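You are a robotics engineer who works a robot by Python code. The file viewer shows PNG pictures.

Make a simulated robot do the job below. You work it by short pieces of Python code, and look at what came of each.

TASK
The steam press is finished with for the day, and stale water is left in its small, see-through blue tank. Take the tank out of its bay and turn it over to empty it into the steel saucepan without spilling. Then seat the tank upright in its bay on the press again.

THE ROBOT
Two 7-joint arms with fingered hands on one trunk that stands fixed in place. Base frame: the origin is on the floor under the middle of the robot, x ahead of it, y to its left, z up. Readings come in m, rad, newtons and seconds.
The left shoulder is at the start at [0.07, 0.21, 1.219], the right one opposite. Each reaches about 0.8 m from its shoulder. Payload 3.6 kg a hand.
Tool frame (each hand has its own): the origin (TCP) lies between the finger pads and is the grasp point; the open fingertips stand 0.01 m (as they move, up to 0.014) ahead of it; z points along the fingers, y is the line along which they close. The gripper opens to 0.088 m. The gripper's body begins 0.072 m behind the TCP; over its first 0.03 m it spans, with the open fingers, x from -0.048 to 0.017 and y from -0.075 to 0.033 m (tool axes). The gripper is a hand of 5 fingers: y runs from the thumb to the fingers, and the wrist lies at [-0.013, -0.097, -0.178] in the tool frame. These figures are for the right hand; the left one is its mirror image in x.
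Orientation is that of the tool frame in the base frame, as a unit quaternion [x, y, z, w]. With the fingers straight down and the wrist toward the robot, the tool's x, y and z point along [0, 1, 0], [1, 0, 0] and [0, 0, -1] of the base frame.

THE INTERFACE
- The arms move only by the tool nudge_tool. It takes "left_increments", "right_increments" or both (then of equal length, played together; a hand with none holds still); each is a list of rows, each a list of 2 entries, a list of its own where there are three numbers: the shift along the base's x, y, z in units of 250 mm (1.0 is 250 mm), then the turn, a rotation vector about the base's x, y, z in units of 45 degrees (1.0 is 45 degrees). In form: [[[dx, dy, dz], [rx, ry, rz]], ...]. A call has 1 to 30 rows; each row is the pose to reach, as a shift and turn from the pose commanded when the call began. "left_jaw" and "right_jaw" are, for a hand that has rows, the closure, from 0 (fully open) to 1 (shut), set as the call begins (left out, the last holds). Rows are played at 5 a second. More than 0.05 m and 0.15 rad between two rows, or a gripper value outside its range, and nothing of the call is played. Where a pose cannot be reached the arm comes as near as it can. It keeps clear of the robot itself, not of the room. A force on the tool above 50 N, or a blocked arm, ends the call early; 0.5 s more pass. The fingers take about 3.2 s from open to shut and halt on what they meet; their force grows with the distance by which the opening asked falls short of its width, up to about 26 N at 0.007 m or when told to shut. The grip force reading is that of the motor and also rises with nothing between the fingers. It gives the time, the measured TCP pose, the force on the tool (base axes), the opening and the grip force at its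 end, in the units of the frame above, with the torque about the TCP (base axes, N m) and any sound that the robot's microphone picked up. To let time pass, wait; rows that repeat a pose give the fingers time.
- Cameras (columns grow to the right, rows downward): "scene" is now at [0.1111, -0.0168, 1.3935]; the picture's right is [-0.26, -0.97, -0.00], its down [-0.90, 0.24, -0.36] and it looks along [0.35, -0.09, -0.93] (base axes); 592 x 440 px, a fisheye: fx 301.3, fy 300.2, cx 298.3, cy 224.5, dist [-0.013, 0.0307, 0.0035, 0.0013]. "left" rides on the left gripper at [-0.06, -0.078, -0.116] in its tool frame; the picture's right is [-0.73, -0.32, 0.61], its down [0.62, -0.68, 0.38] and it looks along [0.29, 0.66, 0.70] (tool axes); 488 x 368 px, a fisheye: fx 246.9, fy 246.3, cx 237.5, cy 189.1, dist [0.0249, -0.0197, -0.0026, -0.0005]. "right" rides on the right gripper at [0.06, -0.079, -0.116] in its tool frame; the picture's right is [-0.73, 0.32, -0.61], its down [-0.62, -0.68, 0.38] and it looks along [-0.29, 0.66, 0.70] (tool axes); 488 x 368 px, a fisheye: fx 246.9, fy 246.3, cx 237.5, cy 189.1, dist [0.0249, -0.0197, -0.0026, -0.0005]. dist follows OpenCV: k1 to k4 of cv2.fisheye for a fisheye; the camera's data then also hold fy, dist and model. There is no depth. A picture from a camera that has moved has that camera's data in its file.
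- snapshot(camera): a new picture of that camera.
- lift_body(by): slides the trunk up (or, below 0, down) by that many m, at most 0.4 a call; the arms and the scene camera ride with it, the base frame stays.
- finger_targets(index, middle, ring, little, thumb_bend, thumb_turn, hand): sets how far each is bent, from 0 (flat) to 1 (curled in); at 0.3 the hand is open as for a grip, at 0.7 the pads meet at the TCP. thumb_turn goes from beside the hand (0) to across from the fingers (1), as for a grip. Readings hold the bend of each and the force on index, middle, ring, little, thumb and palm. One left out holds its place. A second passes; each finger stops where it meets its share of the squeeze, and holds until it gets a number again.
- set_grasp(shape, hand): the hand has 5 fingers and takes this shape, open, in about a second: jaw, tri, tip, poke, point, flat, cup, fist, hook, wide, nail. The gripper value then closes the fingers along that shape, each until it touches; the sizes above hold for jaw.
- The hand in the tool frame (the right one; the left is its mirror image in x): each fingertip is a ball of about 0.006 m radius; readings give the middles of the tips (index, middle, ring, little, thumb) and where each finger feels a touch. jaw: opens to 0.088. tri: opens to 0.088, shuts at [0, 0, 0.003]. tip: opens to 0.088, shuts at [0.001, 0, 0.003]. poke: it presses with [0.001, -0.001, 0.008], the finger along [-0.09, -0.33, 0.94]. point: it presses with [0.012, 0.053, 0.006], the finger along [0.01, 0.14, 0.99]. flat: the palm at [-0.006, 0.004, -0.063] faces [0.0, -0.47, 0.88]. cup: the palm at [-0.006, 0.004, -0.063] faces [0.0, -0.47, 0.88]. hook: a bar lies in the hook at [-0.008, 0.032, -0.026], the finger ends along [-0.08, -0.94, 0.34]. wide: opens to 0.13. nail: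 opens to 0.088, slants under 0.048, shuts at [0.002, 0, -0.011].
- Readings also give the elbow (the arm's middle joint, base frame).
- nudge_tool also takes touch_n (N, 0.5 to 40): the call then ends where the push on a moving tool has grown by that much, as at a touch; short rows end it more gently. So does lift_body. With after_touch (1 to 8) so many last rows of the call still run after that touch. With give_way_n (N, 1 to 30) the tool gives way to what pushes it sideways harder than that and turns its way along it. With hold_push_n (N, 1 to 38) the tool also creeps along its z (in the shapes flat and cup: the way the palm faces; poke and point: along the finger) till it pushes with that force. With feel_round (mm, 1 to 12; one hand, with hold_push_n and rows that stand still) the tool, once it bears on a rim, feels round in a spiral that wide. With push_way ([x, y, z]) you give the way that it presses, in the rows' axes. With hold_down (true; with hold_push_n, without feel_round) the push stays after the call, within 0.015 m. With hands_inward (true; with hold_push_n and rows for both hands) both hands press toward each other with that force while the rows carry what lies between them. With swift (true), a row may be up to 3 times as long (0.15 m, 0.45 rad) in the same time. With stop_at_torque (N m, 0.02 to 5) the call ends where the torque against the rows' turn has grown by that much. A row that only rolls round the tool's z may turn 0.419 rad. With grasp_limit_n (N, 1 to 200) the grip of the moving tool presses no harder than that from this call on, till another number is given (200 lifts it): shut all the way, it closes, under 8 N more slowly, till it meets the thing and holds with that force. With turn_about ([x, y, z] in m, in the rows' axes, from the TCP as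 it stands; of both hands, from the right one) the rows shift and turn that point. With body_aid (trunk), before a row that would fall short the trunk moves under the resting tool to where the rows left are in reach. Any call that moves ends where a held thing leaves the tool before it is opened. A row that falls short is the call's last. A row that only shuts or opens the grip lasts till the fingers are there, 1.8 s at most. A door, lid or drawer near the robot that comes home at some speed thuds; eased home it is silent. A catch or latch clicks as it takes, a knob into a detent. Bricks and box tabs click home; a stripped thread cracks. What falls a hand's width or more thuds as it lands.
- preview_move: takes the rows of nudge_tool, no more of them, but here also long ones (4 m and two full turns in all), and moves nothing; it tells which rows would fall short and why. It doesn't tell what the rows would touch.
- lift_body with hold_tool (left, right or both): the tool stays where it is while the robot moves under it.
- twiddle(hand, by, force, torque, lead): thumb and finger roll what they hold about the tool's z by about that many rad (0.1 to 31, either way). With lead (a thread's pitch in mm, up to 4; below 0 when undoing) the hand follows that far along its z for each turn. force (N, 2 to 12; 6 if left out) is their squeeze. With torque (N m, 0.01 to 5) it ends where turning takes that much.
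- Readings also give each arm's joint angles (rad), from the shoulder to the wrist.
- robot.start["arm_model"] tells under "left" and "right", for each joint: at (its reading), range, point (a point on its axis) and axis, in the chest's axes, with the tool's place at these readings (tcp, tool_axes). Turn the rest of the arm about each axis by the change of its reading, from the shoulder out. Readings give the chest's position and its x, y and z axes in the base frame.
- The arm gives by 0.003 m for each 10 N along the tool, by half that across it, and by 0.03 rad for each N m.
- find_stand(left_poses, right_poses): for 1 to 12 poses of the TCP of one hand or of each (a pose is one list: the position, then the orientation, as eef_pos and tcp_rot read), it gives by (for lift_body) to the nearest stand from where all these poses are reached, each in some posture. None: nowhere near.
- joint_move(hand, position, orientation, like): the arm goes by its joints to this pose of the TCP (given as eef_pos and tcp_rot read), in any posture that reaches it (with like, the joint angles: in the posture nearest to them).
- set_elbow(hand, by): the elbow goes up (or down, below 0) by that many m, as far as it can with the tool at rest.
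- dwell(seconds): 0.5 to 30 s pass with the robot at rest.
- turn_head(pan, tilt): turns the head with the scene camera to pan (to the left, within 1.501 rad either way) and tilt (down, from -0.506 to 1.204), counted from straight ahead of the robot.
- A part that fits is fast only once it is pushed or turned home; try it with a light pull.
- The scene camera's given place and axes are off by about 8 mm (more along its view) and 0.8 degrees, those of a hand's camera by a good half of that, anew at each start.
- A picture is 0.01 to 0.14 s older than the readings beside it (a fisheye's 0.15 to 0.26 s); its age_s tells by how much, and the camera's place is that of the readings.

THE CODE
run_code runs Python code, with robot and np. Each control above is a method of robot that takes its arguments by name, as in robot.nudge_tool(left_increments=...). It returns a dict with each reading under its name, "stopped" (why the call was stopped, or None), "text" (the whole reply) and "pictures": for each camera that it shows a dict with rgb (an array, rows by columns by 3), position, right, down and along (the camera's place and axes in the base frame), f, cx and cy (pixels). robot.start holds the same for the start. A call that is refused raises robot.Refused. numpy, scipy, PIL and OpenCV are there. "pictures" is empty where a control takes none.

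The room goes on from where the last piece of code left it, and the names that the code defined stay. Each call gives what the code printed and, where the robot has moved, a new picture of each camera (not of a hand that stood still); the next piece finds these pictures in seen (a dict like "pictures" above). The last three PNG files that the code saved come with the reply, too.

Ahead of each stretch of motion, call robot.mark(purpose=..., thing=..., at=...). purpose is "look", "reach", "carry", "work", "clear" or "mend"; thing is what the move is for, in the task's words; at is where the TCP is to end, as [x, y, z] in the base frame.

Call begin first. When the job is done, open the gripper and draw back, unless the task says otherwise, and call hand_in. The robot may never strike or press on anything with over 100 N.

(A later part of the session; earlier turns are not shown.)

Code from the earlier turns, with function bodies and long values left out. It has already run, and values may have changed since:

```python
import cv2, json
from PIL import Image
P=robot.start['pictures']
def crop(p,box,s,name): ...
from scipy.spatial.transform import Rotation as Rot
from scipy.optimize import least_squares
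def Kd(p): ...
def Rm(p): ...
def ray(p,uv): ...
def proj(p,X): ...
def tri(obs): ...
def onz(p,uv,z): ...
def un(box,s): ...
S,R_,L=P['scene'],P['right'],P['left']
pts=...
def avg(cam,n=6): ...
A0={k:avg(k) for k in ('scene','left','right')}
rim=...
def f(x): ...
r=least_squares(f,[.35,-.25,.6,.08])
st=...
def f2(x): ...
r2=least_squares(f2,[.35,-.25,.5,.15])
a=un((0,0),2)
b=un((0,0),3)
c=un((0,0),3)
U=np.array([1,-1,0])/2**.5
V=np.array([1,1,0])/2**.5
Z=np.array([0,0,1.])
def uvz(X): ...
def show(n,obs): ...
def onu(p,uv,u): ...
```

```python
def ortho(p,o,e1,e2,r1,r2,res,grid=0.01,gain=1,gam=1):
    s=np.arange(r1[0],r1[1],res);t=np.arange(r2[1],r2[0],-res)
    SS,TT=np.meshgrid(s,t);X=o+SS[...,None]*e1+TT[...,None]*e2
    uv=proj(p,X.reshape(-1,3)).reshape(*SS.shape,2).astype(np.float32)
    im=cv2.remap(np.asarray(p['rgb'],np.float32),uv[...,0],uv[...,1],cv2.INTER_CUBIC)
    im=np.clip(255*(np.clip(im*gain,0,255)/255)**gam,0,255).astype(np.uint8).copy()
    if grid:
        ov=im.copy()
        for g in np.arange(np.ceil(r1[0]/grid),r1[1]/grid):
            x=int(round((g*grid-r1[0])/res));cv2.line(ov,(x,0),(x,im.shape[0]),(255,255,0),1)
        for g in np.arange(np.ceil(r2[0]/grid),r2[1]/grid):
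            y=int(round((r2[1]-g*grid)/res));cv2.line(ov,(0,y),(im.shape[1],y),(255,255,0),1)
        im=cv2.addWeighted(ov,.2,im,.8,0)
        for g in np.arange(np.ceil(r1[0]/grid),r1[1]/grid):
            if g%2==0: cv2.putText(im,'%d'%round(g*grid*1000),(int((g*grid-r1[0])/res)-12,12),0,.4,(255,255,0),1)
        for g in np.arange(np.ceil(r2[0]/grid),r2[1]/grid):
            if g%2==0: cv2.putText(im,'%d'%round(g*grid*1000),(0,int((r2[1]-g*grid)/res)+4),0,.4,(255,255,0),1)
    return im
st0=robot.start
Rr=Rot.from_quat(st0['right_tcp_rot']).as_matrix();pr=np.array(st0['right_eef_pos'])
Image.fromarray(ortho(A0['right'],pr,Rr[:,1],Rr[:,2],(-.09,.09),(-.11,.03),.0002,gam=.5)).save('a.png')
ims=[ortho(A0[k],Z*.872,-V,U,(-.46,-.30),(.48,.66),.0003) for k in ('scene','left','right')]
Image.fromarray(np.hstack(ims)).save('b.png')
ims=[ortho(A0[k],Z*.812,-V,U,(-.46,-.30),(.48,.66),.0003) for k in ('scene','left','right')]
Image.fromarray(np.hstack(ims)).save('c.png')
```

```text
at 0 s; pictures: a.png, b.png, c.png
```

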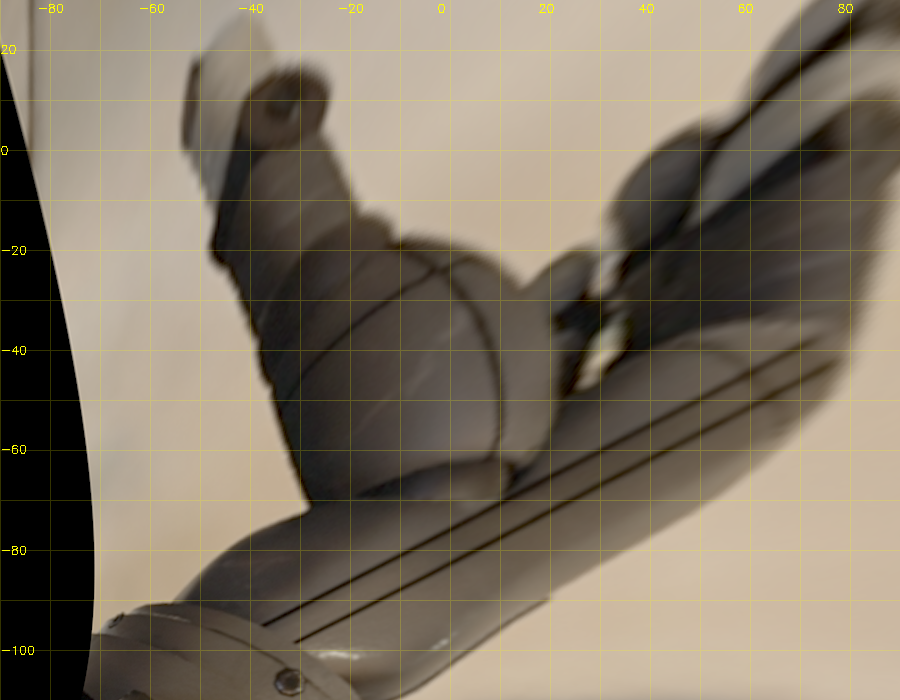

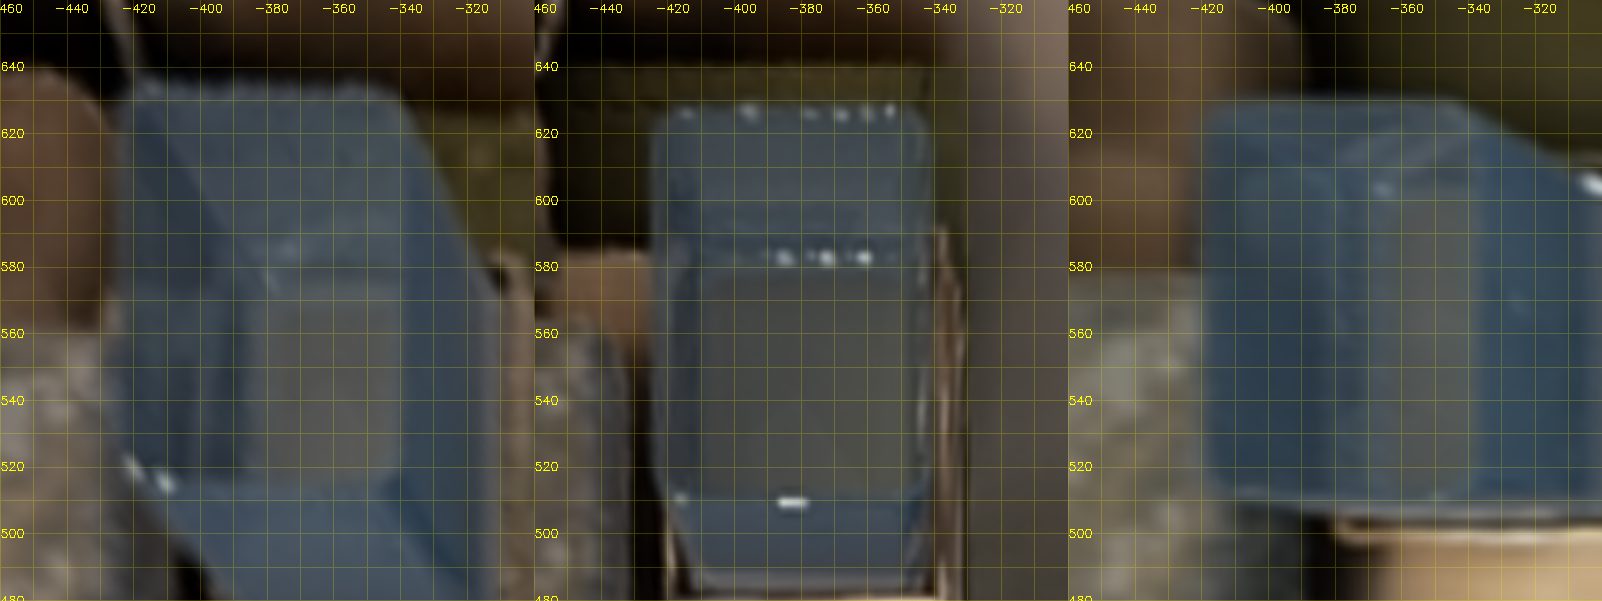

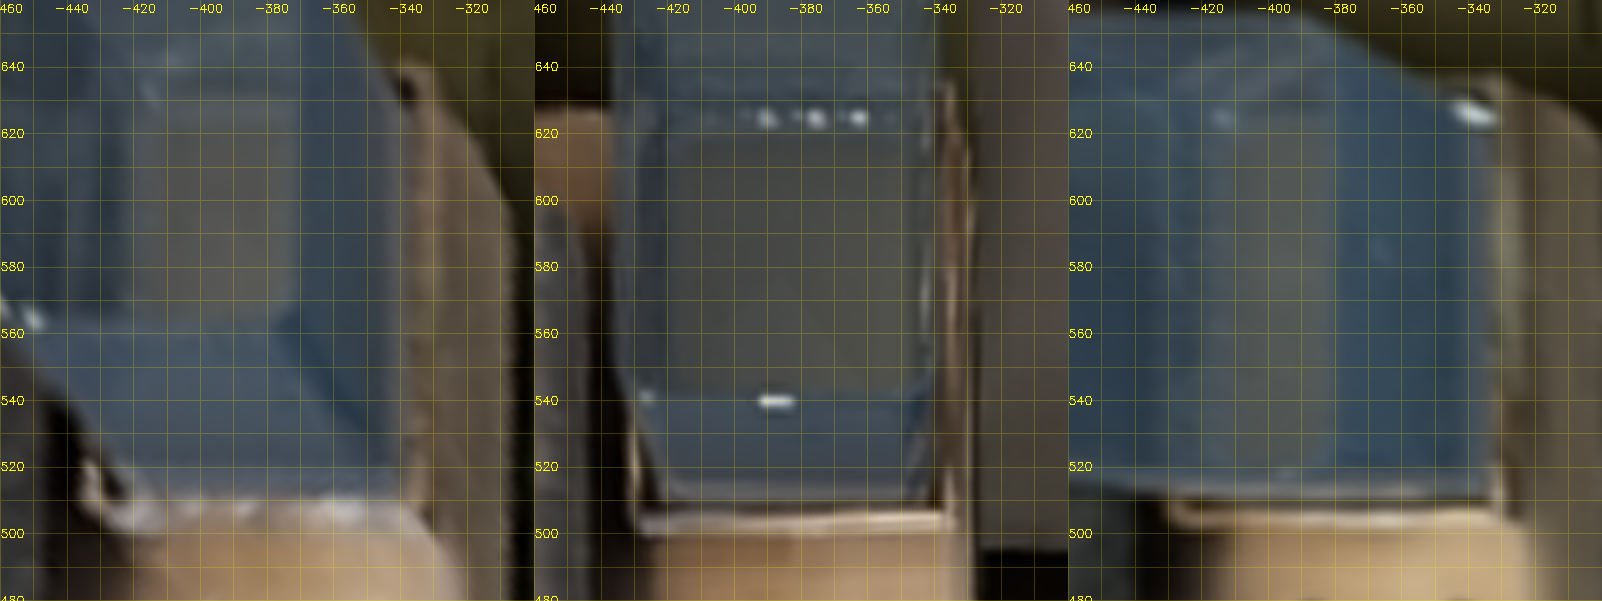

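```python
AM=robot.start['arm_model']
def rv(a,t):
    a=np.asarray(a,float);a=a/np.linalg.norm(a);K=np.array([[0,-a[2],a[1]],[a[2],0,-a[0]],[-a[1],a[0],0]])
    return np.eye(3)+np.sin(t)*K+(1-np.cos(t))*K@K
CH0=np.array(st0['chest position'])
def fk(h,q,dz=0):
    m=AM[h];R=np.eye(3);t=CH0+Z*dz+np.array([.003,0,-.003]);pts=[];ax=[]
    for i in range(7):
        p=np.array(m['point'][i]);a_=np.array(m['axis'][i])
        pts.append(R@p+t);ax.append(R@a_)
        Ri=rv(a_,q[i]-m['at'][i]);t=t+R@(p-Ri@p);R=R@Ri
    return R@np.array(m['tcp'])+t,R@np.array(m['tool_axes']).T,np.array(pts),np.array(ax)
def ik(h,p,R,q0,dz=0,it=60,center=0.0):
    lim=np.array(AM[h]['range']);q=np.array(q0,float)
    for k in range(it):
        x,Rx,pts,ax=fk(h,q,dz)
        e=np.r_[p-x,.3*Rot.from_matrix(R@Rx.T).as_rotvec()]
        if np.linalg.norm(e)<2e-4 and (center==0 or k>it//2): break
        J=np.r_[np.cross(ax,x-pts).T,.3*ax.T]
        Ji=J.T@np.linalg.inv(J@J.T+1e-4*np.eye(6))
        dq=Ji@e
        if center and k<it//2:
            g=np.exp(-(q-lim[:,0])/.2)-np.exp(-(lim[:,1]-q)/.2)
            dq+=center*(np.eye(7)-Ji@J)@g
        dq*=min(1,.3/max(abs(dq).max(),1e-9))
        q=np.clip(q+dq,lim[:,0],lim[:,1])
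    return q,np.linalg.norm(e),pts
def Rg(al):
    al=np.radians(al);z=np.cos(al)*U-np.sin(al)*Z;return np.c_[np.cross(V,z),V,z]
def W(u,v,z): return u*U+v*V+z*Z
TC=W(.570,.381,.872)  # rim centre
PAN=np.array([.399,-.2456,.5235])
def pourpose(al,g,psi,phi,th,lipz,lipoff=np.zeros(3)):
    # phi: pour direction from U toward V (deg); psi: yaw
    d=np.cos(np.radians(phi))*U+np.sin(np.radians(phi))*V
    lip=TC+.059*U+(np.sign(phi)*.038*V if abs(phi)>1 else 0)
    Rt=rv(Z,np.radians(psi))@rv(np.cross(Z,d),np.radians(th))
    return np.r_[PAN[:2],lipz]+lipoff+Rt@(g-lip),Rt@Rg(al),Rt
for h in ('right','left'):
  for al in (20,35,50,65,80):
    for dz in (0,-.15):
        g=W(.555,.381,.85);q=np.array(st0[h+'_joint angles']);p0=np.array(st0[h+'_eef_pos']);R0=Rot.from_quat(st0[h+'_tcp_rot']).as_matrix()
        w=Rot.from_matrix(Rg(al)@R0.T).as_rotvec()
        for s in np.linspace(0,1,8): q,e,pts=ik(h,p0+s*(g-p0),Rot.from_rotvec(s*w).as_matrix()@R0,q,dz*s,center=.1)
        print(h,al,dz,q.round(2),round(e,4),'elbow uvz',uvz(pts[3]).round(2))
```

```text
right 20 0 [ 1.49  0.03 -2.57  1.26 -2.86  1.13 -1.92] 0.0405 elbow uvz [0.41 0.12 1.17]
right 20 -0.15 [ 1.83  0.23 -2.42  1.64 -2.85  1.18 -2.18] 0.0 elbow uvz [0.45 0.08 1.12]
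right 35 0 [ 1.58  0.11 -2.57  1.33 -2.86  0.89 -1.87] 0.0086 elbow uvz [0.43 0.11 1.19]
right 35 -0.15 [ 1.78  0.39 -2.21  1.64 -2.71  1.   -2.36] 0.0 elbow uvz [0.47 0.04 1.11]
right 50 0 [ 1.41  0.39 -2.08  1.33 -2.79  0.73 -2.34] 0.0 elbow uvz [0.47 0.04 1.16]
right 50 -0.15 [ 1.77  0.48 -2.09  1.58 -2.43  0.82 -2.53] 0.0 elbow uvz [0.48 0.02 1.11]
right 65 0 [ 1.44  0.42 -2.05  1.25 -2.37  0.51 -2.58] 0.0 elbow uvz [0.47 0.03 1.17]
right 65 -0.15 [ 1.81  0.5  -2.11  1.47 -2.    0.63 -2.76] 0.0 elbow uvz [0.48 0.01 1.12]
right 80 0 [ 1.44  0.42 -2.04  1.08 -1.57  0.4  -3.  ] 0.0635 elbow uvz [0.47 0.03 1.17]
right 80 -0.15 [ 1.68  0.55 -1.88  1.31 -1.57  0.7  -3.  ] 0.0507 elbow uvz [0.49 0.   1.09]
left 20 0 [ 0.64 -0.26 -0.83  0.7  -1.11 -0.61  2.95] 0.0 elbow uvz [0.11 0.26 0.99]
left 20 -0.15 [ 0.92 -0.01 -1.2   1.27 -0.35 -1.06  2.64] 0.0 elbow uvz [0.1  0.36 0.89]
left 35 0 [ 0.9  -0.17 -1.38  0.77 -0.28 -0.88  2.7 ] 0.0 elbow uvz [0.13 0.31 1.04]
left 35 -0.15 [ 1.3   0.   -1.6   1.23  0.22 -1.2   2.68] 0.0 elbow uvz [0.13 0.39 0.98]
left 50 0 [ 1.13 -0.26 -1.75  0.65  0.34 -0.95  2.53] 0.0 elbow uvz [0.16 0.31 1.09]
left 50 -0.15 [ 1.59 -0.13 -1.93  1.08  0.79 -1.14  2.59] 0.0 elbow uvz [0.16 0.37 1.06]
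left 65 0 [ 1.14 -0.4  -1.86  0.03  0.81 -0.88  2.  ] 0.143 elbow uvz [0.18 0.27 1.1 ]
left 65 -0.15 [ 1.63 -0.3  -2.    0.78  1.15 -1.18  2.21] 0.0 elbow uvz [0.19 0.32 1.07]
left 80 0 [ 1.27 -0.31 -1.98  0.39  0.99 -1.21  1.97] 0.1509 elbow uvz [0.18 0.27 1.11]
left 80 -0.15 [ 1.49 -0.4  -1.94  0.04  1.24 -1.31  1.63] 0.172 elbow uvz [0.2  0.29 1.03]
at 0 s; pictures: none, as the robot has not moved
```

```python
import itertools,time
def boxd(p,lo,hi):
    return np.linalg.norm(np.maximum(0,np.maximum(np.array(lo)-p,p-np.array(hi))),axis=-1)
def envd(X):
    p=uvz(X)
    d=[.765-p[:,0],boxd(p,(.24,.32,0),(.75,1.05,.80)),boxd(p,(.29,.445,.8),(.6,.97,.846)),boxd(p,(.38,.435,.9),(.7,.97,1.25))]
    r=np.linalg.norm(X[:,:2]-PAN[:2],axis=1);d.append(np.hypot(np.maximum(0,r-.09),np.maximum(0,X[:,2]-.524)))
    d.append(boxd(p,(.43,-.16,.48),(.47,.02,.55)))
    return np.min(d,0)
def spheres(h,q,dz):
    x,R,pts,ax=fk(h,q,dz);s=1 if h=='right' else -1
    X=[pts[1]+t*(pts[3]-pts[1]) for t in (.5,1)]+[pts[3]+t*(pts[5]-pts[3]) for t in (.25,.5,.75,1)]+[pts[6],x+R@[0,-.04,-.105],x+R@[.06*s,-.085,-.125]]
    return np.array(X),np.array([.06,.06,.055,.05,.05,.05,.045,.035,.025])
def evalpath(h,al,dzg,dzp,psi,phi,thmax,psi2=None,g=W(.555,.381,.85),verbose=False):
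    if psi2 is None: psi2=psi
    lim=np.array(AM[h]['range'])
    key=(h,al,dzg,tuple(g))
    if key not in cache:
        q=np.array(st0[h+'_joint angles']);p0=np.array(st0[h+'_eef_pos']);R0=Rot.from_quat(st0[h+'_tcp_rot']).as_matrix()
        w=Rot.from_matrix(Rg(al)@R0.T).as_rotvec()
        for s in np.linspace(0,1,8): q,e,pts=ik(h,p0+s*(g-p0),Rot.from_rotvec(s*w).as_matrix()@R0,q,dzg*s,center=.1)
        cache[key]=q
    q=cache[key]
    p1,R1,_=pourpose(al,g,psi,phi,0,.64)
    seq=[(g+Z*.05+s*(p1-g-Z*.05),rv(Z,np.radians(psi*s))@Rg(al),dzg+s*(dzp-dzg),None) for s in (0,.33,.66)]
    for th in np.arange(0,thmax+1,22.5):
        p,R,_=pourpose(al,g,psi+(psi2-psi)*th/thmax,phi,th,np.interp(th,[0,60,90],[.64,.58,.56]));seq.append((p,R,dzp,th))
    mm=9;cl=9;reach=-1
    for p,R,dz,th in seq:
        q,e,pts=ik(h,p,R,q,dz,it=20,center=.15)
        m=np.minimum(q-lim[:,0],lim[:,1]-q).min()
        X,r=spheres(h,q,dz);c_=(envd(X)-r).min() if th is not None else 9
        tr=(boxd(X[2:],(-.15,-.15,0),(.14,.15,1.3+dz))-r[2:]).min()
        if verbose: print(th,q.round(2),round(e,4),'clear',round(c_,3),'trunk',round(tr,3),'elb',pts[3].round(2),'wr',pts[5].round(2))
        if e>2e-3 or min(c_,tr)<0.0:
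            if not verbose: break
        mm=min(mm,m);cl=min(cl,c_,tr)
        if th is not None: reach=th
    return reach,round(mm,2),round(cl,3)
cache={};res=[];t0=time.time()
for h,al,dzp,psi,phi in itertools.product(('right','left'),(30,50),(-.15,-.35),(-30,0,30,60,90),(-45,0,45)):
    res.append((evalpath(h,al,-.15,dzp,psi,phi,157.5),h,al,dzp,psi,phi))
    if time.time()-t0>100: print('cut');break
res.sort(key=lambda r:(-r[0][0],-r[0][1]))
for r_ in res[:60]: print(r_)
print(time.time()-t0)
```

```text
((np.float64(45.0), np.float64(0.16), np.float64(0.012)), 'left', 30, -0.15, -30, -45)
((np.float64(45.0), np.float64(0.04), np.float64(0.028)), 'left', 50, -0.15, -30, 45)
((np.float64(22.5), np.float64(0.16), np.float64(0.008)), 'left', 30, -0.15, -30, 0)
((np.float64(22.5), np.float64(0.0), np.float64(0.048)), 'left', 50, -0.15, -30, -45)
((np.float64(22.5), np.float64(0.0), np.float64(0.011)), 'left', 50, -0.35, -30, -45)
((np.float64(0.0), np.float64(0.12), np.float64(0.063)), 'left', 30, -0.35, -30, -45)
((np.float64(0.0), np.float64(0.12), np.float64(0.064)), 'left', 50, -0.15, -30, 0)
((np.float64(0.0), np.float64(0.06), np.float64(0.055)), 'left', 30, -0.35, -30, 0)
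((np.float64(0.0), np.float64(0.0), np.float64(0.106)), 'right', 50, -0.35, -30, -45)
((np.float64(0.0), np.float64(0.0), np.float64(0.018)), 'left', 30, -0.35, -30, 45)
((-1, np.float64(0.32), np.float64(0.199)), 'right', 50, -0.35, 0, 45)
((-1, np.float64(0.29), np.float64(0.212)), 'right', 50, -0.35, 60, -45)
((-1, np.float64(0.26), np.float64(0.217)), 'right', 50, -0.35, 60, 0)
((-1, np.float64(0.24), np.float64(0.21)), 'right', 50, -0.15, -30, 0)
((-1, np.float64(0.23), np.float64(0.223)), 'right', 50, -0.35, 60, 45)
((-1, np.float64(0.23), np.float64(0.212)), 'left', 50, -0.15, 30, -45)
((-1, np.float64(0.23), np.float64(0.212)), 'left', 50, -0.15, 30, 0)
((-1, np.float64(0.23), np.float64(0.212)), 'left', 50, -0.15, 30, 45)
((-1, np.float64(0.23), np.float64(0.212)), 'left', 50, -0.15, 60, -45)
((-1, np.float64(0.23), np.float64(0.212)), 'left', 50, -0.15, 60, 0)
((-1, np.float64(0.23), np.float64(0.212)), 'left', 50, -0.15, 60, 45)
((-1, np.float64(0.23), np.float64(0.212)), 'left', 50, -0.15, 90, -45)
((-1, np.float64(0.23), np.float64(0.212)), 'left', 50, -0.15, 90, 0)
((-1, np.float64(0.23), np.float64(0.212)), 'left', 50, -0.15, 90, 45)
((-1, np.float64(0.23), np.float64(0.212)), 'left', 50, -0.35, 30, -45)
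((-1, np.float64(0.23), np.float64(0.212)), 'left', 50, -0.35, 30, 0)
((-1, np.float64(0.23), np.float64(0.212)), 'left', 50, -0.35, 30, 45)
((-1, np.float64(0.23), np.float64(0.212)), 'left', 50, -0.35, 60, -45)
((-1, np.float64(0.23), np.float64(0.212)), 'left', 50, -0.35, 60, 0)
((-1, np.float64(0.23), np.float64(0.212)), 'left', 50, -0.35, 60, 45)
((-1, np.float64(0.23), np.float64(0.212)), 'left', 50, -0.35, 90, -45)
((-1, np.float64(0.23), np.float64(0.212)), 'left', 50, -0.35, 90, 0)
((-1, np.float64(0.23), np.float64(0.212)), 'left', 50, -0.35, 90, 45)
((-1, np.float64(0.22), np.float64(0.204)), 'right', 50, -0.15, -30, 45)
((-1, np.float64(0.2), np.float64(0.212)), 'right', 30, -0.15, -30, 45)
((-1, np.float64(0.2), np.float64(0.212)), 'right', 30, -0.15, 0, -45)
((-1, np.float64(0.2), np.float64(0.212)), 'right', 30, -0.15, 0, 0)
((-1, np.float64(0.2), np.float64(0.212)), 'right', 30, -0.15, 0, 45)
((-1, np.float64(0.2), np.float64(0.212)), 'right', 30, -0.15, 30, -45)
((-1, np.float64(0.2), np.float64(0.212)), 'right', 30, -0.15, 30, 0)
((-1, np.float64(0.2), np.float64(0.212)), 'right', 30, -0.15, 30, 45)
((-1, np.float64(0.2), np.float64(0.212)), 'right', 30, -0.15, 60, -45)
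((-1, np.float64(0.2), np.float64(0.212)), 'right', 30, -0.15, 60, 0)
((-1, np.float64(0.2), np.float64(0.212)), 'right', 30, -0.15, 60, 45)
((-1, np.float64(0.2), np.float64(0.212)), 'right', 30, -0.15, 90, -45)
((-1, np.float64(0.2), np.float64(0.212)), 'right', 30, -0.15, 90, 0)
((-1, np.float64(0.2), np.float64(0.212)), 'right', 30, -0.15, 90, 45)
((-1, np.float64(0.2), np.float64(0.212)), 'right', 30, -0.35, 30, -45)
((-1, np.float64(0.2), np.float64(0.212)), 'right', 30, -0.35, 30, 0)
((-1, np.float64(0.2), np.float64(0.212)), 'right', 30, -0.35, 30, 45)
((-1, np.float64(0.2), np.float64(0.212)), 'right', 30, -0.35, 60, -45)
((-1, np.float64(0.2), np.float64(0.212)), 'right', 30, -0.35, 60, 0)
((-1, np.float64(0.2), np.float64(0.212)), 'right', 30, -0.35, 60, 45)
((-1, np.float64(0.2), np.float64(0.212)), 'right', 30, -0.35, 90, -45)
((-1, np.float64(0.2), np.float64(0.212)), 'right', 30, -0.35, 90, 0)
((-1, np.float64(0.2), np.float64(0.212)), 'right', 30, -0.35, 90, 45)
((-1, np.float64(0.18), np.float64(0.225)), 'right', 50, -0.15, 90, 0)
((-1, np.float64(0.18), np.float64(0.225)), 'right', 50, -0.15, 90, 45)
((-1, np.float64(0.16), np.float64(0.21)), 'right', 50, -0.15, 0, -45)
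((-1, np.float64(0.16), np.float64(0.225)), 'right', 50, -0.15, 90, -45)
3.4706485271453857
at 0 s; pictures: none, as the robot has not moved
```

```python
print(evalpath('right',50,-.15,-.15,60,0,157.5,verbose=True))
print(evalpath('right',50,-.15,-.15,0,0,157.5,verbose=True))
print(evalpath('left',30,-.15,-.3,-30,-45,157.5,verbose=True))
print(evalpath('left',30,-.15,-.3,-10,-45,157.5,verbose=True))
```

```text
None [ 1.89  0.49 -2.1   1.61 -2.29  0.83 -2.61] 0.0 clear 9 trunk 0.225 elb [ 0.35 -0.33  1.14] wr [ 0.52 -0.12  1.04]
None [ 1.69  0.92 -2.11  2.04 -2.75  0.64 -2.67] 0.0 clear 9 trunk 0.219 elb [ 0.28 -0.44  1.08] wr [ 0.42 -0.21  0.95]
None [ 1.19  1.28 -1.91  2.13 -2.86  0.24 -3.  ] 0.0559 clear 9 trunk 0.179 elb [ 0.17 -0.5   1.02] wr [ 0.33 -0.3   0.86]
0.0 [ 0.61  1.38 -1.65  1.91 -2.86 -0.29 -3.  ] 0.2011 clear 0.126 trunk 0.178 elb [ 0.12 -0.51  0.99] wr [ 0.25 -0.39  0.76]
22.5 [ 2.67  1.41 -2.57  2.29 -2.86 -0.48 -2.41] 0.5144 clear 0.242 trunk 0.191 elb [ 0.14 -0.51  1.12] wr [ 0.36 -0.32  1.08]
45.0 [ 2.09  0.92 -2.57  1.92 -2.86 -0.74 -2.31] 0.3554 clear 0.183 trunk 0.237 elb [ 0.26 -0.45  1.14] wr [ 0.45 -0.3   0.97]
67.5 [ 1.76  0.57 -2.57  1.48 -2.86 -1.09 -2.02] 0.2772 clear 0.09 trunk 0.251 elb [ 0.34 -0.36  1.09] wr [ 0.51 -0.26  0.88]
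90.0 [ 1.32  0.32 -2.57  0.65 -2.86 -1.41 -1.69] 0.2263 clear 0.054 trunk 0.249 elb [ 0.35 -0.29  0.97] wr [ 0.58 -0.29  0.78]
112.5 [ 1.07  0.19 -2.57  0.05 -2.86 -1.41 -1.33] 0.311 clear 0.054 trunk 0.224 elb [ 0.34 -0.28  0.93] wr [ 0.59 -0.31  0.77]
135.0 [ 1.06  0.19 -2.56  0.05 -2.86 -1.41 -1.11] 0.3772 clear 0.054 trunk 0.222 elb [ 0.34 -0.28  0.93] wr [ 0.58 -0.31  0.77]
157.5 [ 1.02  0.2  -2.56  0.05 -2.86 -1.41 -0.9 ] 0.4341 clear 0.065 trunk 0.216 elb [ 0.34 -0.28  0.92] wr [ 0.57 -0.32  0.75]
(np.float64(157.5), np.float64(0.0), np.float64(0.054))
None [ 1.89  0.49 -2.1   1.61 -2.29  0.83 -2.61] 0.0 clear 9 trunk 0.225 elb [ 0.35 -0.33  1.14] wr [ 0.52 -0.12  1.04]
None [ 1.73  0.67 -2.16  2.02 -2.73  1.04 -2.28] 0.0 clear 9 trunk 0.207 elb [ 0.33 -0.38  1.09] wr [ 0.42 -0.14  0.95]
None [ 1.62  0.64 -2.46  2.24 -2.86  1.27 -1.9 ] 0.0937 clear 9 trunk 0.117 elb [ 0.33 -0.38  1.05] wr [ 0.31 -0.16  0.86]
0.0 [ 1.39  0.39 -2.57  2.25 -2.86  1.41 -1.48] 0.1537 clear 0.182 trunk 0.025 elb [ 0.35 -0.32  0.99] wr [ 0.22 -0.13  0.8 ]
22.5 [ 1.08  1.06 -2.13  2.28 -2.86  0.93 -2.03] 0.1586 clear 0.172 trunk 0.035 elb [ 0.22 -0.47  0.97] wr [ 0.24 -0.22  0.81]
45.0 [ 1.04  1.19 -1.94  2.08 -2.68  0.36 -2.41] 0.0 clear 0.16 trunk 0.112 elb [ 0.19 -0.49  0.99] wr [ 0.3  -0.29  0.81]
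67.5 [ 1.56  0.96 -2.57  1.77 -2.81 -0.3  -1.8 ] 0.026 clear 0.162 trunk 0.188 elb [ 0.26 -0.45  1.04] wr [ 0.37 -0.34  0.79]
90.0 [ 1.36  0.83 -2.53  1.3  -2.82 -0.92 -1.5 ] 0.0 clear 0.13 trunk 0.263 elb [ 0.28 -0.43  1.  ] wr [ 0.42 -0.4   0.74]
112.5 [ 0.93  0.59 -2.24  0.46 -2.83 -1.41 -1.16] 0.0858 clear 0.074 trunk 0.242 elb [ 0.28 -0.36  0.89] wr [ 0.46 -0.45  0.68]
135.0 [ 0.86  0.63 -2.17  0.46 -2.7  -1.38 -0.96] 0.2065 clear 0.084 trunk 0.239 elb [ 0.26 -0.34  0.85] wr [ 0.43 -0.46  0.66]
157.5 [ 0.76  0.64 -2.07  0.46 -2.6  -1.35 -0.76] 0.2663 clear 0.071 trunk 0.229 elb [ 0.24 -0.34  0.84] wr [ 0.4  -0.47  0.63]
(np.float64(157.5), np.float64(0.0), np.float64(0.025))
None [ 1.21  0.03 -1.37  1.33  0.08 -1.25  2.56] 0.0 clear 9 trunk 0.197 elb [0.36 0.19 0.96] wr [ 0.48 -0.08  0.98]
None [ 1.05  0.14 -1.41  1.63 -0.04 -1.27  2.55] 0.0 clear 9 trunk 0.164 elb [0.34 0.22 0.87] wr [ 0.41 -0.06  0.88]
None [ 0.88  0.2  -1.45  1.82 -0.17 -1.22  2.5 ] 0.0 clear 9 trunk 0.125 elb [0.31 0.24 0.77] wr [ 0.34 -0.05  0.79]
0.0 [ 0.7   0.25 -1.51  1.92 -0.32 -1.11  2.44] 0.0 clear 0.069 trunk 0.082 elb [0.27 0.26 0.68] wr [ 0.28 -0.03  0.7 ]
22.5 [ 0.68  0.15 -1.49  1.93 -0.38 -1.34  2.04] 0.0 clear 0.082 trunk 0.072 elb [0.27 0.23 0.68] wr [ 0.27 -0.06  0.72]
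45.0 [ 0.42 -0.02 -1.32  1.86 -0.68 -1.37  1.48] 0.0 clear 0.123 trunk 0.019 elb [0.2  0.18 0.64] wr [ 0.24 -0.1   0.72]
67.5 [ 0.19 -0.2  -1.24  1.71 -1.07 -1.26  1.08] 0.0 clear 0.136 trunk -0.038 elb [0.14 0.12 0.63] wr [ 0.22 -0.15  0.71]
90.0 [ 0.1  -0.32 -1.27  1.5  -1.39 -1.21  0.9 ] 0.0 clear 0.096 trunk -0.055 elb [0.11 0.09 0.64] wr [ 0.19 -0.19  0.68]
112.5 [ 0.1  -0.4  -1.33  1.24 -1.63 -1.23  0.76] 0.0142 clear 0.067 trunk -0.055 elb [0.11 0.06 0.65] wr [ 0.17 -0.22  0.64]
135.0 [ 0.14 -0.4  -1.41  0.95 -1.79 -1.28  0.65] 0.0717 clear 0.039 trunk -0.055 elb [0.11 0.06 0.65] wr [ 0.16 -0.21  0.56]
157.5 [ 0.16 -0.4  -1.46  0.64 -1.94 -1.31  0.54] 0.1299 clear 0.029 trunk -0.055 elb [0.12 0.06 0.65] wr [ 0.16 -0.17  0.48]
(np.float64(157.5), np.float64(0.0), np.float64(-0.055))
None [ 1.21  0.03 -1.37  1.33  0.08 -1.25  2.56] 0.0 clear 9 trunk 0.197 elb [0.36 0.19 0.96] wr [ 0.48 -0.08  0.98]
None [ 1.01  0.07 -1.39  1.63 -0.11 -1.41  2.57] 0.0014 clear 9 trunk 0.155 elb [0.34 0.2  0.86] wr [ 0.39 -0.08  0.88]
None [ 0.58  0.03 -1.25  1.82 -0.47 -1.41  2.35] 0.006 clear 9 trunk 0.068 elb [0.25 0.19 0.71] wr [ 0.31 -0.08  0.79]
0.0 [ 0.15 -0.01 -1.22  1.89 -0.81 -1.27  2.22] 0.0 clear 0.13 trunk -0.044 elb [0.13 0.18 0.61] wr [ 0.22 -0.09  0.7 ]
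22.5 [-0.04 -0.2  -1.09  1.84 -1.06 -1.26  1.71] 0.0 clear 0.142 trunk -0.055 elb [0.08 0.12 0.62] wr [ 0.21 -0.12  0.72]
45.0 [-0.11 -0.37 -1.08  1.69 -1.34 -1.27  1.41] 0.0 clear 0.144 trunk -0.055 elb [0.06 0.08 0.64] wr [ 0.2  -0.16  0.72]
67.5 [-0.01 -0.4  -1.17  1.45 -1.49 -1.41  1.23] 0.0334 clear 0.098 trunk -0.055 elb [0.08 0.07 0.64] wr [ 0.19 -0.2   0.69]
90.0 [ 0.03 -0.4  -1.19  1.16 -1.67 -1.41  1.06] 0.1039 clear 0.045 trunk -0.055 elb [0.09 0.07 0.64] wr [ 0.19 -0.21  0.61]
112.5 [ 0.06 -0.4  -1.19  0.87 -1.83 -1.41  0.87] 0.1817 clear 0.01 trunk -0.055 elb [0.1  0.07 0.65] wr [ 0.18 -0.19  0.53]
135.0 [ 0.12 -0.4  -1.17  0.56 -1.96 -1.41  0.69] 0.256 clear 0.027 trunk -0.055 elb [0.12 0.07 0.65] wr [ 0.19 -0.15  0.46]
157.5 [ 0.2  -0.4  -1.18  0.17 -2.05 -1.41  0.56] 0.2916 clear 0.079 trunk -0.042 elb [0.13 0.07 0.65] wr [ 0.19 -0.11  0.43]
(np.float64(157.5), np.float64(0.0), np.float64(-0.055))
at 0 s; pictures: none, as the robot has not moved
```

```python
g=W(.555,.381,.85)
for al in (20,30,40,50,60,70):
    q,e,pts=ik('right',g,Rg(al),[1.2,.5,-1.5,1.5,.5,-.8,.5],-.15,it=80,center=.1);print(al,q.round(2),e,pts[3])
    cache[('right',al,-.15,tuple(g))]=q
res=[]
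for h,al,dzp,psi,phi in itertools.product(('right',),(20,30,40,50,60),(-.15,-.25,-.35,-.45),(-45,-30,-15,0,15,30,45,60,90),(-45,-25,0,25,45)):
    res.append((tuple(map(float,evalpath(h,al,-.15,dzp,psi,phi,157.5))),h,al,dzp,psi,phi))
res.sort(key=lambda r:(-r[0][0],-r[0][1]))
for r_ in res[:60]: print(r_)
```

```text
20 [ 1.31  0.49 -1.67  1.64 -0.02 -1.26  0.35] 6.972035391933098e-08 [ 0.3464 -0.3292  0.9895]
30 [ 1.39  0.51 -1.7   1.65  0.19 -1.18  0.39] 5.322591203830393e-08 [ 0.3487 -0.3363  1.013 ]
40 [ 1.44  0.54 -1.68  1.63  0.4  -1.09  0.38] 3.8222688495752447e-08 [ 0.3476 -0.3435  1.0269]
50 [ 1.47  0.56 -1.65  1.58  0.62 -1.    0.33] 2.7279393428833146e-08 [ 0.3458 -0.3496  1.0361]
60 [ 1.48  0.58 -1.62  1.51  0.85 -0.93  0.23] 1.8190260159748696e-08 [ 0.3443 -0.3535  1.0418]
70 [ 1.49  0.58 -1.6   1.42  1.11 -0.88  0.11] 8.271844598615974e-09 [ 0.344  -0.3545  1.0452]
((135.0, 0.07, 0.042), 'right', 20, -0.25, 30, -25)
((135.0, 0.02, 0.002), 'right', 30, -0.25, 15, -25)
((112.5, 0.13, 0.021), 'right', 40, -0.15, 15, -25)
((112.5, 0.12, 0.042), 'right', 50, -0.15, 0, -25)
((112.5, 0.1, 0.002), 'right', 30, -0.15, 15, -25)
((112.5, 0.07, 0.057), 'right', 60, -0.25, 0, -25)
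((112.5, 0.06, 0.014), 'right', 20, -0.15, 45, 45)
((112.5, 0.05, 0.05), 'right', 30, -0.25, 30, -25)
((112.5, 0.04, 0.011), 'right', 20, -0.15, 15, 0)
((112.5, 0.04, 0.042), 'right', 50, -0.25, 30, -45)
((112.5, 0.03, 0.001), 'right', 20, -0.15, 30, 45)
((112.5, 0.03, 0.074), 'right', 20, -0.25, 30, 0)
((112.5, 0.03, 0.078), 'right', 30, -0.25, 45, -25)
((112.5, 0.03, 0.044), 'right', 50, -0.25, 15, -25)
((112.5, 0.02, 0.029), 'right', 20, -0.15, 60, 45)
((112.5, 0.02, 0.063), 'right', 30, -0.35, 60, -45)
((112.5, 0.02, 0.021), 'right', 40, -0.25, 15, -25)
((112.5, 0.01, 0.025), 'right', 40, -0.15, 0, -25)
((112.5, 0.01, 0.002), 'right', 40, -0.15, 0, 0)
((112.5, 0.0, 0.028), 'right', 20, -0.15, 45, 25)
((112.5, 0.0, 0.014), 'right', 20, -0.25, 45, 45)
((112.5, 0.0, 0.015), 'right', 30, -0.15, 60, 45)
((112.5, 0.0, 0.085), 'right', 30, -0.25, 90, 45)
((112.5, 0.0, 0.086), 'right', 30, -0.35, 90, 45)
((112.5, 0.0, 0.025), 'right', 50, -0.25, 0, 0)
((112.5, 0.0, 0.074), 'right', 50, -0.35, -45, 25)
((90.0, 0.31, 0.044), 'right', 50, -0.15, 15, -25)
((90.0, 0.3, 0.064), 'right', 60, -0.15, 0, -25)
((90.0, 0.28, 0.061), 'right', 40, -0.15, 30, -25)
((90.0, 0.21, 0.063), 'right', 40, -0.15, 15, 25)
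((90.0, 0.2, 0.099), 'right', 30, -0.15, 30, 25)
((90.0, 0.17, 0.078), 'right', 50, -0.15, 30, -25)
((90.0, 0.17, 0.059), 'right', 60, -0.15, 15, -25)
((90.0, 0.16, 0.071), 'right', 30, -0.15, 30, 45)
((90.0, 0.16, 0.076), 'right', 30, -0.15, 45, 0)
((90.0, 0.16, 0.062), 'right', 30, -0.15, 45, 45)
((90.0, 0.16, 0.099), 'right', 40, -0.15, 30, 25)
((90.0, 0.16, 0.025), 'right', 50, -0.15, 0, 25)
((90.0, 0.14, 0.06), 'right', 40, -0.15, 45, 45)
((90.0, 0.14, 0.032), 'right', 60, -0.15, 15, -45)
((90.0, 0.13, 0.051), 'right', 40, -0.15, 30, 45)
((90.0, 0.12, 0.085), 'right', 20, -0.15, 30, 25)
((90.0, 0.12, 0.059), 'right', 20, -0.15, 45, 0)
((90.0, 0.12, 0.052), 'right', 30, -0.15, 15, 25)
((90.0, 0.12, 0.051), 'right', 30, -0.15, 15, 45)
((90.0, 0.12, 0.05), 'right', 40, -0.15, 15, 45)
((90.0, 0.09, 0.094), 'right', 40, -0.15, 45, 0)
((90.0, 0.09, 0.054), 'right', 40, -0.15, 90, 25)
((90.0, 0.09, 0.06), 'right', 40, -0.25, 45, 45)
((90.0, 0.08, 0.079), 'right', 50, -0.15, 15, 25)
((90.0, 0.07, 0.087), 'right', 20, -0.35, 90, 25)
((90.0, 0.07, 0.087), 'right', 20, -0.35, 90, 45)
((90.0, 0.07, 0.115), 'right', 40, -0.15, 90, 45)
((90.0, 0.07, 0.035), 'right', 50, -0.15, 30, 45)
((90.0, 0.06, 0.08), 'right', 30, -0.15, 90, 25)
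((90.0, 0.06, 0.115), 'right', 40, -0.25, 90, 45)
((90.0, 0.06, 0.04), 'right', 50, -0.15, 15, 45)
((90.0, 0.06, 0.078), 'right', 50, -0.25, 45, -45)
((90.0, 0.05, 0.044), 'right', 20, -0.15, 15, 25)
((90.0, 0.05, 0.037), 'right', 20, -0.15, 15, 45)
at 0 s; pictures: none, as the robot has not moved
```

```python
def hinge(x): return np.maximum(0,x)
def optpour(h,al,sgn,q0,ths=(0,30,60,90,115,140),g=W(.555,.381,.85),roll=0,dz0=-.25,marg=.2,dzfix=None):
    lim=np.array(AM[h]['range']);RG=Rg(al)@rv([1,0,0],np.radians(roll))
    lipT=RG.T@(TC+.057*U+sgn*.038*V-g)
    cornT=np.array([RG.T@(TC+a_*.059*U+b_*.041*V-c_*.072*Z-g) for a_ in(-1,1) for b_ in (-1,1) for c_ in (0,1)])
    def one(q,dz,th):
        x,R,pts,ax=fk(h,q,dz);Rt=R@RG.T;gd=uvz(Rt.T@(-Z))
        t=np.arccos(np.clip(-gd[2],-1,1));lip=x+R@lipT
        if th==0: r=[10*gd[0],10*gd[1]];ph=0
        else:
            ph=np.arctan2(sgn*gd[1],gd[0]);r=[10*(t-np.radians(th)),5*(hinge(.3-ph)+hinge(ph-1.15))]
        X,rr=spheres(h,q,dz);cl=envd(X)-rr;tr=boxd(X[1:],(-.15,-.15,0),(.14,.15,1.3+dz))-rr[1:]
        low=(x+cornT@R.T)[:,2].min()
        r+=[60*hinge(np.linalg.norm(lip[:2]-PAN[:2])-(.015 if th>=30 else .05)),(40 if th>=60 else 5)*(low-.55),60*hinge(.545-low)]
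        r=np.r_[r,5*hinge(marg-(q-lim[:,0])),5*hinge(marg-(lim[:,1]-q)),3*hinge(.6-q[3]),30*hinge(.045-cl),30*hinge(.04-tr)]
        return r,dict(t=np.degrees(t),ph=np.degrees(ph),lip=lip,cl=cl.min(),tr=tr.min(),m=np.minimum(q-lim[:,0],lim[:,1]-q).min(),elb=pts[3],wr=pts[5],head=np.degrees(np.arctan2(Rt[1,2],Rt[0,2])),yaw=np.degrees(np.arctan2(Rt[1,0],Rt[0,0])))
    n=len(ths)
    def f(x):
        Q=x[:-1].reshape(n,7);dz=x[-1] if dzfix is None else dzfix
        return np.concatenate([one(Q[i],dz,ths[i])[0] for i in range(n)]+[.35*(np.diff(Q,axis=0)*[1.5,1.5,1,1.2,.8,.8,.5]).ravel(),[.3*x[-1]]])
    x0=np.r_[np.asarray(q0).ravel(),dz0]
    m=len(one(x0[:7],dz0,0)[0]);sp=np.zeros((len(f(x0)),len(x0)),bool)
    for i in range(n): sp[i*m:(i+1)*m,i*7:i*7+7]=1
    for k in range((n-1)*7): sp[n*m+k,k]=sp[n*m+k,k+7]=1
    sp[:,-1]=1
    r=least_squares(f,x0,jac_sparsity=sp,max_nfev=120)
    Q=r.x[:-1].reshape(n,7);dz=r.x[-1] if dzfix is None else dzfix
    return r.cost,Q,dz,[one(Q[i],dz,ths[i])[1] for i in range(n)]
def seed(h,al,psi,phi,dz,ths=(0,30,60,90,115,140),q=None):
    if q is None: q=[.6,.9,-1.2,2,0,-.8,.3] if h=='right' else [.9,.2,-1.5,1.9,-.3,-1.1,2.4]
    Q=[]
    for th in ths:
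        p,R,_=pourpose(al,g,psi,phi,th,np.interp(th,[0,60,90],[.64,.58,.56]));q,e,_=ik(h,p,R,q,dz,it=20,center=.1);Q.append(q)
    return np.array(Q)
def rep(o):
    print('cost %.3f dz %.3f'%(o[0],o[2]))
    for q,d in zip(o[1],o[3]): print('  ',q.round(2),'t%.0f ph%.0f head%.0f yaw%.0f cl%.3f tr%.3f m%.2f'%(d['t'],d['ph'],d['head'],d['yaw'],d['cl'],d['tr'],d['m']),d['lip'].round(3),d['elb'].round(2),d['wr'].round(2))
t0=time.time();O={}
for h,al,sgn,psi in [('right',35,-1,30),('right',35,1,45),('left',35,-1,-30),('left',35,1,-30)]:
    o=optpour(h,al,sgn,seed(h,al,psi,sgn*35,-.25));O[h,al,sgn]=o;print(h,al,sgn,time.time()-t0);rep(o)
```

```text
right 35 -1 3.6629974842071533
cost 0.058 dz -0.277
   [-0.17  1.42 -0.68  2.29 -0.87  0.01  0.52] t0 ph0 head40 yaw57 cl0.064 tr0.143 m0.23 [ 0.441 -0.218  0.63 ] [ 0.08 -0.51  0.87] [ 0.25 -0.32  0.72]
   [-0.13  1.59 -0.61  2.3  -0.66  0.25  0.97] t30 ph31 head-24 yaw54 cl0.119 tr0.158 m0.22 [ 0.411 -0.236  0.609] [ 0.09 -0.52  0.92] [ 0.27 -0.35  0.76]
   [-0.09  1.47 -0.53  2.13 -0.45  0.47  1.35] t60 ph35 head-41 yaw45 cl0.134 tr0.173 m0.38 [ 0.411 -0.237  0.589] [ 0.09 -0.51  0.89] [ 0.31 -0.37  0.75]
   [-0.09  1.34 -0.54  1.91 -0.26  0.65  1.65] t90 ph30 head-51 yaw39 cl0.098 tr0.199 m0.61 [ 0.388 -0.237  0.553] [ 0.09 -0.51  0.85] [ 0.32 -0.41  0.71]
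   [-0.08  1.22 -0.54  1.68 -0.08  0.83  1.88] t115 ph27 head-62 yaw36 cl0.075 tr0.242 m0.59 [ 0.387 -0.237  0.553] [ 0.09 -0.49  0.82] [ 0.33 -0.44  0.66]
   [-0.08  1.1  -0.56  1.45  0.12  0.99  2.1 ] t140 ph17 head-77 yaw35 cl0.045 tr0.266 m0.43 [ 0.384 -0.244  0.552] [ 0.09 -0.48  0.78] [ 0.31 -0.46  0.6 ]
right 35 1 7.3310911655426025
cost 0.158 dz -0.302
   [-0.42  1.72 -0.55  2.32 -1.4  -0.39  1.31] t0 ph0 head39 yaw42 cl0.055 tr0.175 m0.20 [ 0.448 -0.237  0.626] [ 0.11 -0.52  0.93] [ 0.23 -0.36  0.72]
   [-0.33  2.02 -0.35  2.32 -1.03  0.27  1.2 ] t30 ph33 head48 yaw62 cl0.145 tr0.208 m0.19 [ 0.413 -0.239  0.609] [ 0.14 -0.49  1.02] [ 0.3  -0.37  0.81]
   [-0.57  2.25 -0.01  2.23 -0.84  0.52  1.98] t60 ph17 head4 yaw51 cl0.174 tr0.199 m0.28 [ 0.393 -0.259  0.588] [ 0.2  -0.45  1.06] [ 0.36 -0.33  0.84]
   [-0.76  2.14  0.04  2.06 -0.34  0.4   2.61] t90 ph17 head-62 yaw28 cl0.146 tr0.214 m0.39 [ 0.389 -0.257  0.553] [ 0.21 -0.47  1.01] [ 0.37 -0.37  0.79]
   [-0.74  1.8  -0.04  1.94  0.07  0.55  2.43] t115 ph17 head-87 yaw42 cl0.115 tr0.256 m0.41 [ 0.385 -0.25   0.553] [ 0.14 -0.51  0.94] [ 0.33 -0.44  0.73]
   [-0.74  1.46 -0.15  1.83  0.46  0.71  2.32] t140 ph33 head-123 yaw42 cl0.045 tr0.267 m0.41 [ 0.387 -0.254  0.553] [ 0.07 -0.51  0.87] [ 0.25 -0.46  0.64]
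left 35 -1 9.783082246780396
cost 0.022 dz -0.189
   [ 0.53  0.09 -1.61  1.5  -0.56 -0.95  2.59] t0 ph0 head-178 yaw-30 cl0.105 tr0.040 m0.41 [ 0.369 -0.277  0.622] [0.23 0.21 0.76] [ 0.26 -0.07  0.69]
   [ 0.59  0.1  -1.62  1.48 -0.78 -0.99  2.28] t30 ph66 head-147 yaw-39 cl0.087 tr0.056 m0.43 [ 0.402 -0.26   0.613] [0.24 0.21 0.77] [ 0.28 -0.07  0.69]
   [ 0.62  0.07 -1.69  1.44 -0.99 -0.96  1.92] t60 ph57 head-152 yaw-56 cl0.086 tr0.059 m0.45 [ 0.397 -0.26   0.589] [0.25 0.2  0.77] [ 0.27 -0.08  0.69]
   [ 0.63  0.04 -1.79  1.38 -1.16 -0.92  1.56] t90 ph47 head-159 yaw-69 cl0.093 tr0.056 m0.44 [ 0.395 -0.243  0.554] [0.25 0.19 0.78] [ 0.26 -0.08  0.66]
   [ 0.64  0.   -1.87  1.34 -1.33 -0.87  1.26] t115 ph38 head-169 yaw-76 cl0.083 tr0.053 m0.40 [ 0.398 -0.24   0.553] [0.25 0.18 0.78] [ 0.24 -0.08  0.65]
   [ 0.65 -0.02 -1.98  1.27 -1.49 -0.82  0.93] t140 ph17 head169 yaw-79 cl0.077 tr0.040 m0.38 [ 0.399 -0.231  0.552] [0.25 0.18 0.78] [ 0.23 -0.07  0.63]
left 35 1 12.765621423721313
cost 0.574 dz -0.073
   [ 0.55  0.06 -1.79  1.28 -0.72 -0.68  2.81] t0 ph0 head-66 yaw-44 cl0.108 tr0.040 m0.20 [ 0.387 -0.28   0.669] [0.23 0.2  0.88] [ 0.25 -0.06  0.74]
   [ 0.73 -0.05 -1.82  1.29  0.2  -0.95  2.48] t30 ph49 head-27 yaw-32 cl0.082 tr0.073 m0.35 [ 0.407 -0.258  0.611] [0.27 0.17 0.91] [ 0.28 -0.1   0.8 ]
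   [ 0.87 -0.15 -1.81  1.09  1.03 -0.93  2.3 ] t60 ph60 head-9 yaw-36 cl0.071 tr0.098 m0.25 [ 0.389 -0.257  0.589] [0.3  0.14 0.95] [ 0.35 -0.12  0.82]
   [ 0.85 -0.19 -1.87  0.82  1.72 -0.77  2.4 ] t90 ph60 head26 yaw-64 cl0.045 tr0.091 m0.21 [ 0.384 -0.246  0.554] [0.29 0.12 0.94] [ 0.39 -0.1   0.78]
   [ 0.79 -0.19 -1.86  0.76  2.27 -0.44  2.81] t115 ph41 head81 yaw-109 cl0.037 tr0.078 m0.20 [ 0.399 -0.263  0.551] [0.28 0.13 0.93] [ 0.38 -0.09  0.76]
   [ 0.49 -0.12 -1.42  0.59  2.69 -0.69  2.02] t138 ph37 head93 yaw-97 cl0.037 tr0.019 m0.17 [ 0.393 -0.261  0.556] [0.22 0.14 0.88] [ 0.35 -0.02  0.68]
at 0 s; pictures: none, as the robot has not moved
```

```python
def onv(p,uv,v):
    o,d=ray(p,uv);return o+d*(v-o@V)/(d@V)
for v in (.43,.445,.46):
    print(v,[uvz(onv(L,c(*q),v)).round(3) for q in [(768,326),(763,280),(745,170),(1092,405)]])
for v in (.55,.6,.65): print('handle',uvz(onv(L,c(510,175),v)),uvz(onv(L,c(515,250),v)))
for v in (.8,.85): print('handle far',uvz(onv(L,c(320,305),v)))
print('far corner',uvz(onv(L,c(232,478),.95)))
crop(A0['scene'],(100,0,260,90),8,'a.png')
p=dict(A0['scene']);p['rgb']=255*(p['rgb']/255)**.5
crop(p,(405,0,525,80),10,'b.png')
Image.fromarray(ortho(A0['scene'],pr,Rr[:,1],Rr[:,2],(-.09,.09),(-.11,.03),.0002,gam=.5)).save('c.png')
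```

```text
0.43 [array([0.391, 0.43 , 1.176]), array([0.398, 0.43 , 1.181]), array([0.415, 0.43 , 1.193]), array([0.515, 0.43 , 0.962])]
0.445 [array([0.406, 0.445, 1.161]), array([0.414, 0.445, 1.167]), array([0.434, 0.445, 1.182]), array([0.553, 0.445, 0.907])]
0.46 [array([0.42 , 0.46 , 1.146]), array([0.43 , 0.46 , 1.153]), array([0.452, 0.46 , 1.171]), array([0.59 , 0.46 , 0.852])]
handle [0.4729 0.55   1.1934] [0.4504 0.55   1.1784]
handle [0.5122 0.6    1.1783] [0.4841 0.6    1.1596]
handle [0.5515 0.65   1.1632] [0.5178 0.65   1.1408]
handle far [0.4993 0.8    1.1871]
handle far [0.5197 0.85   1.1797]
far corner [0.4013 0.95   1.165 ]
at 0 s; pictures: a.png, b.png, c.png
```

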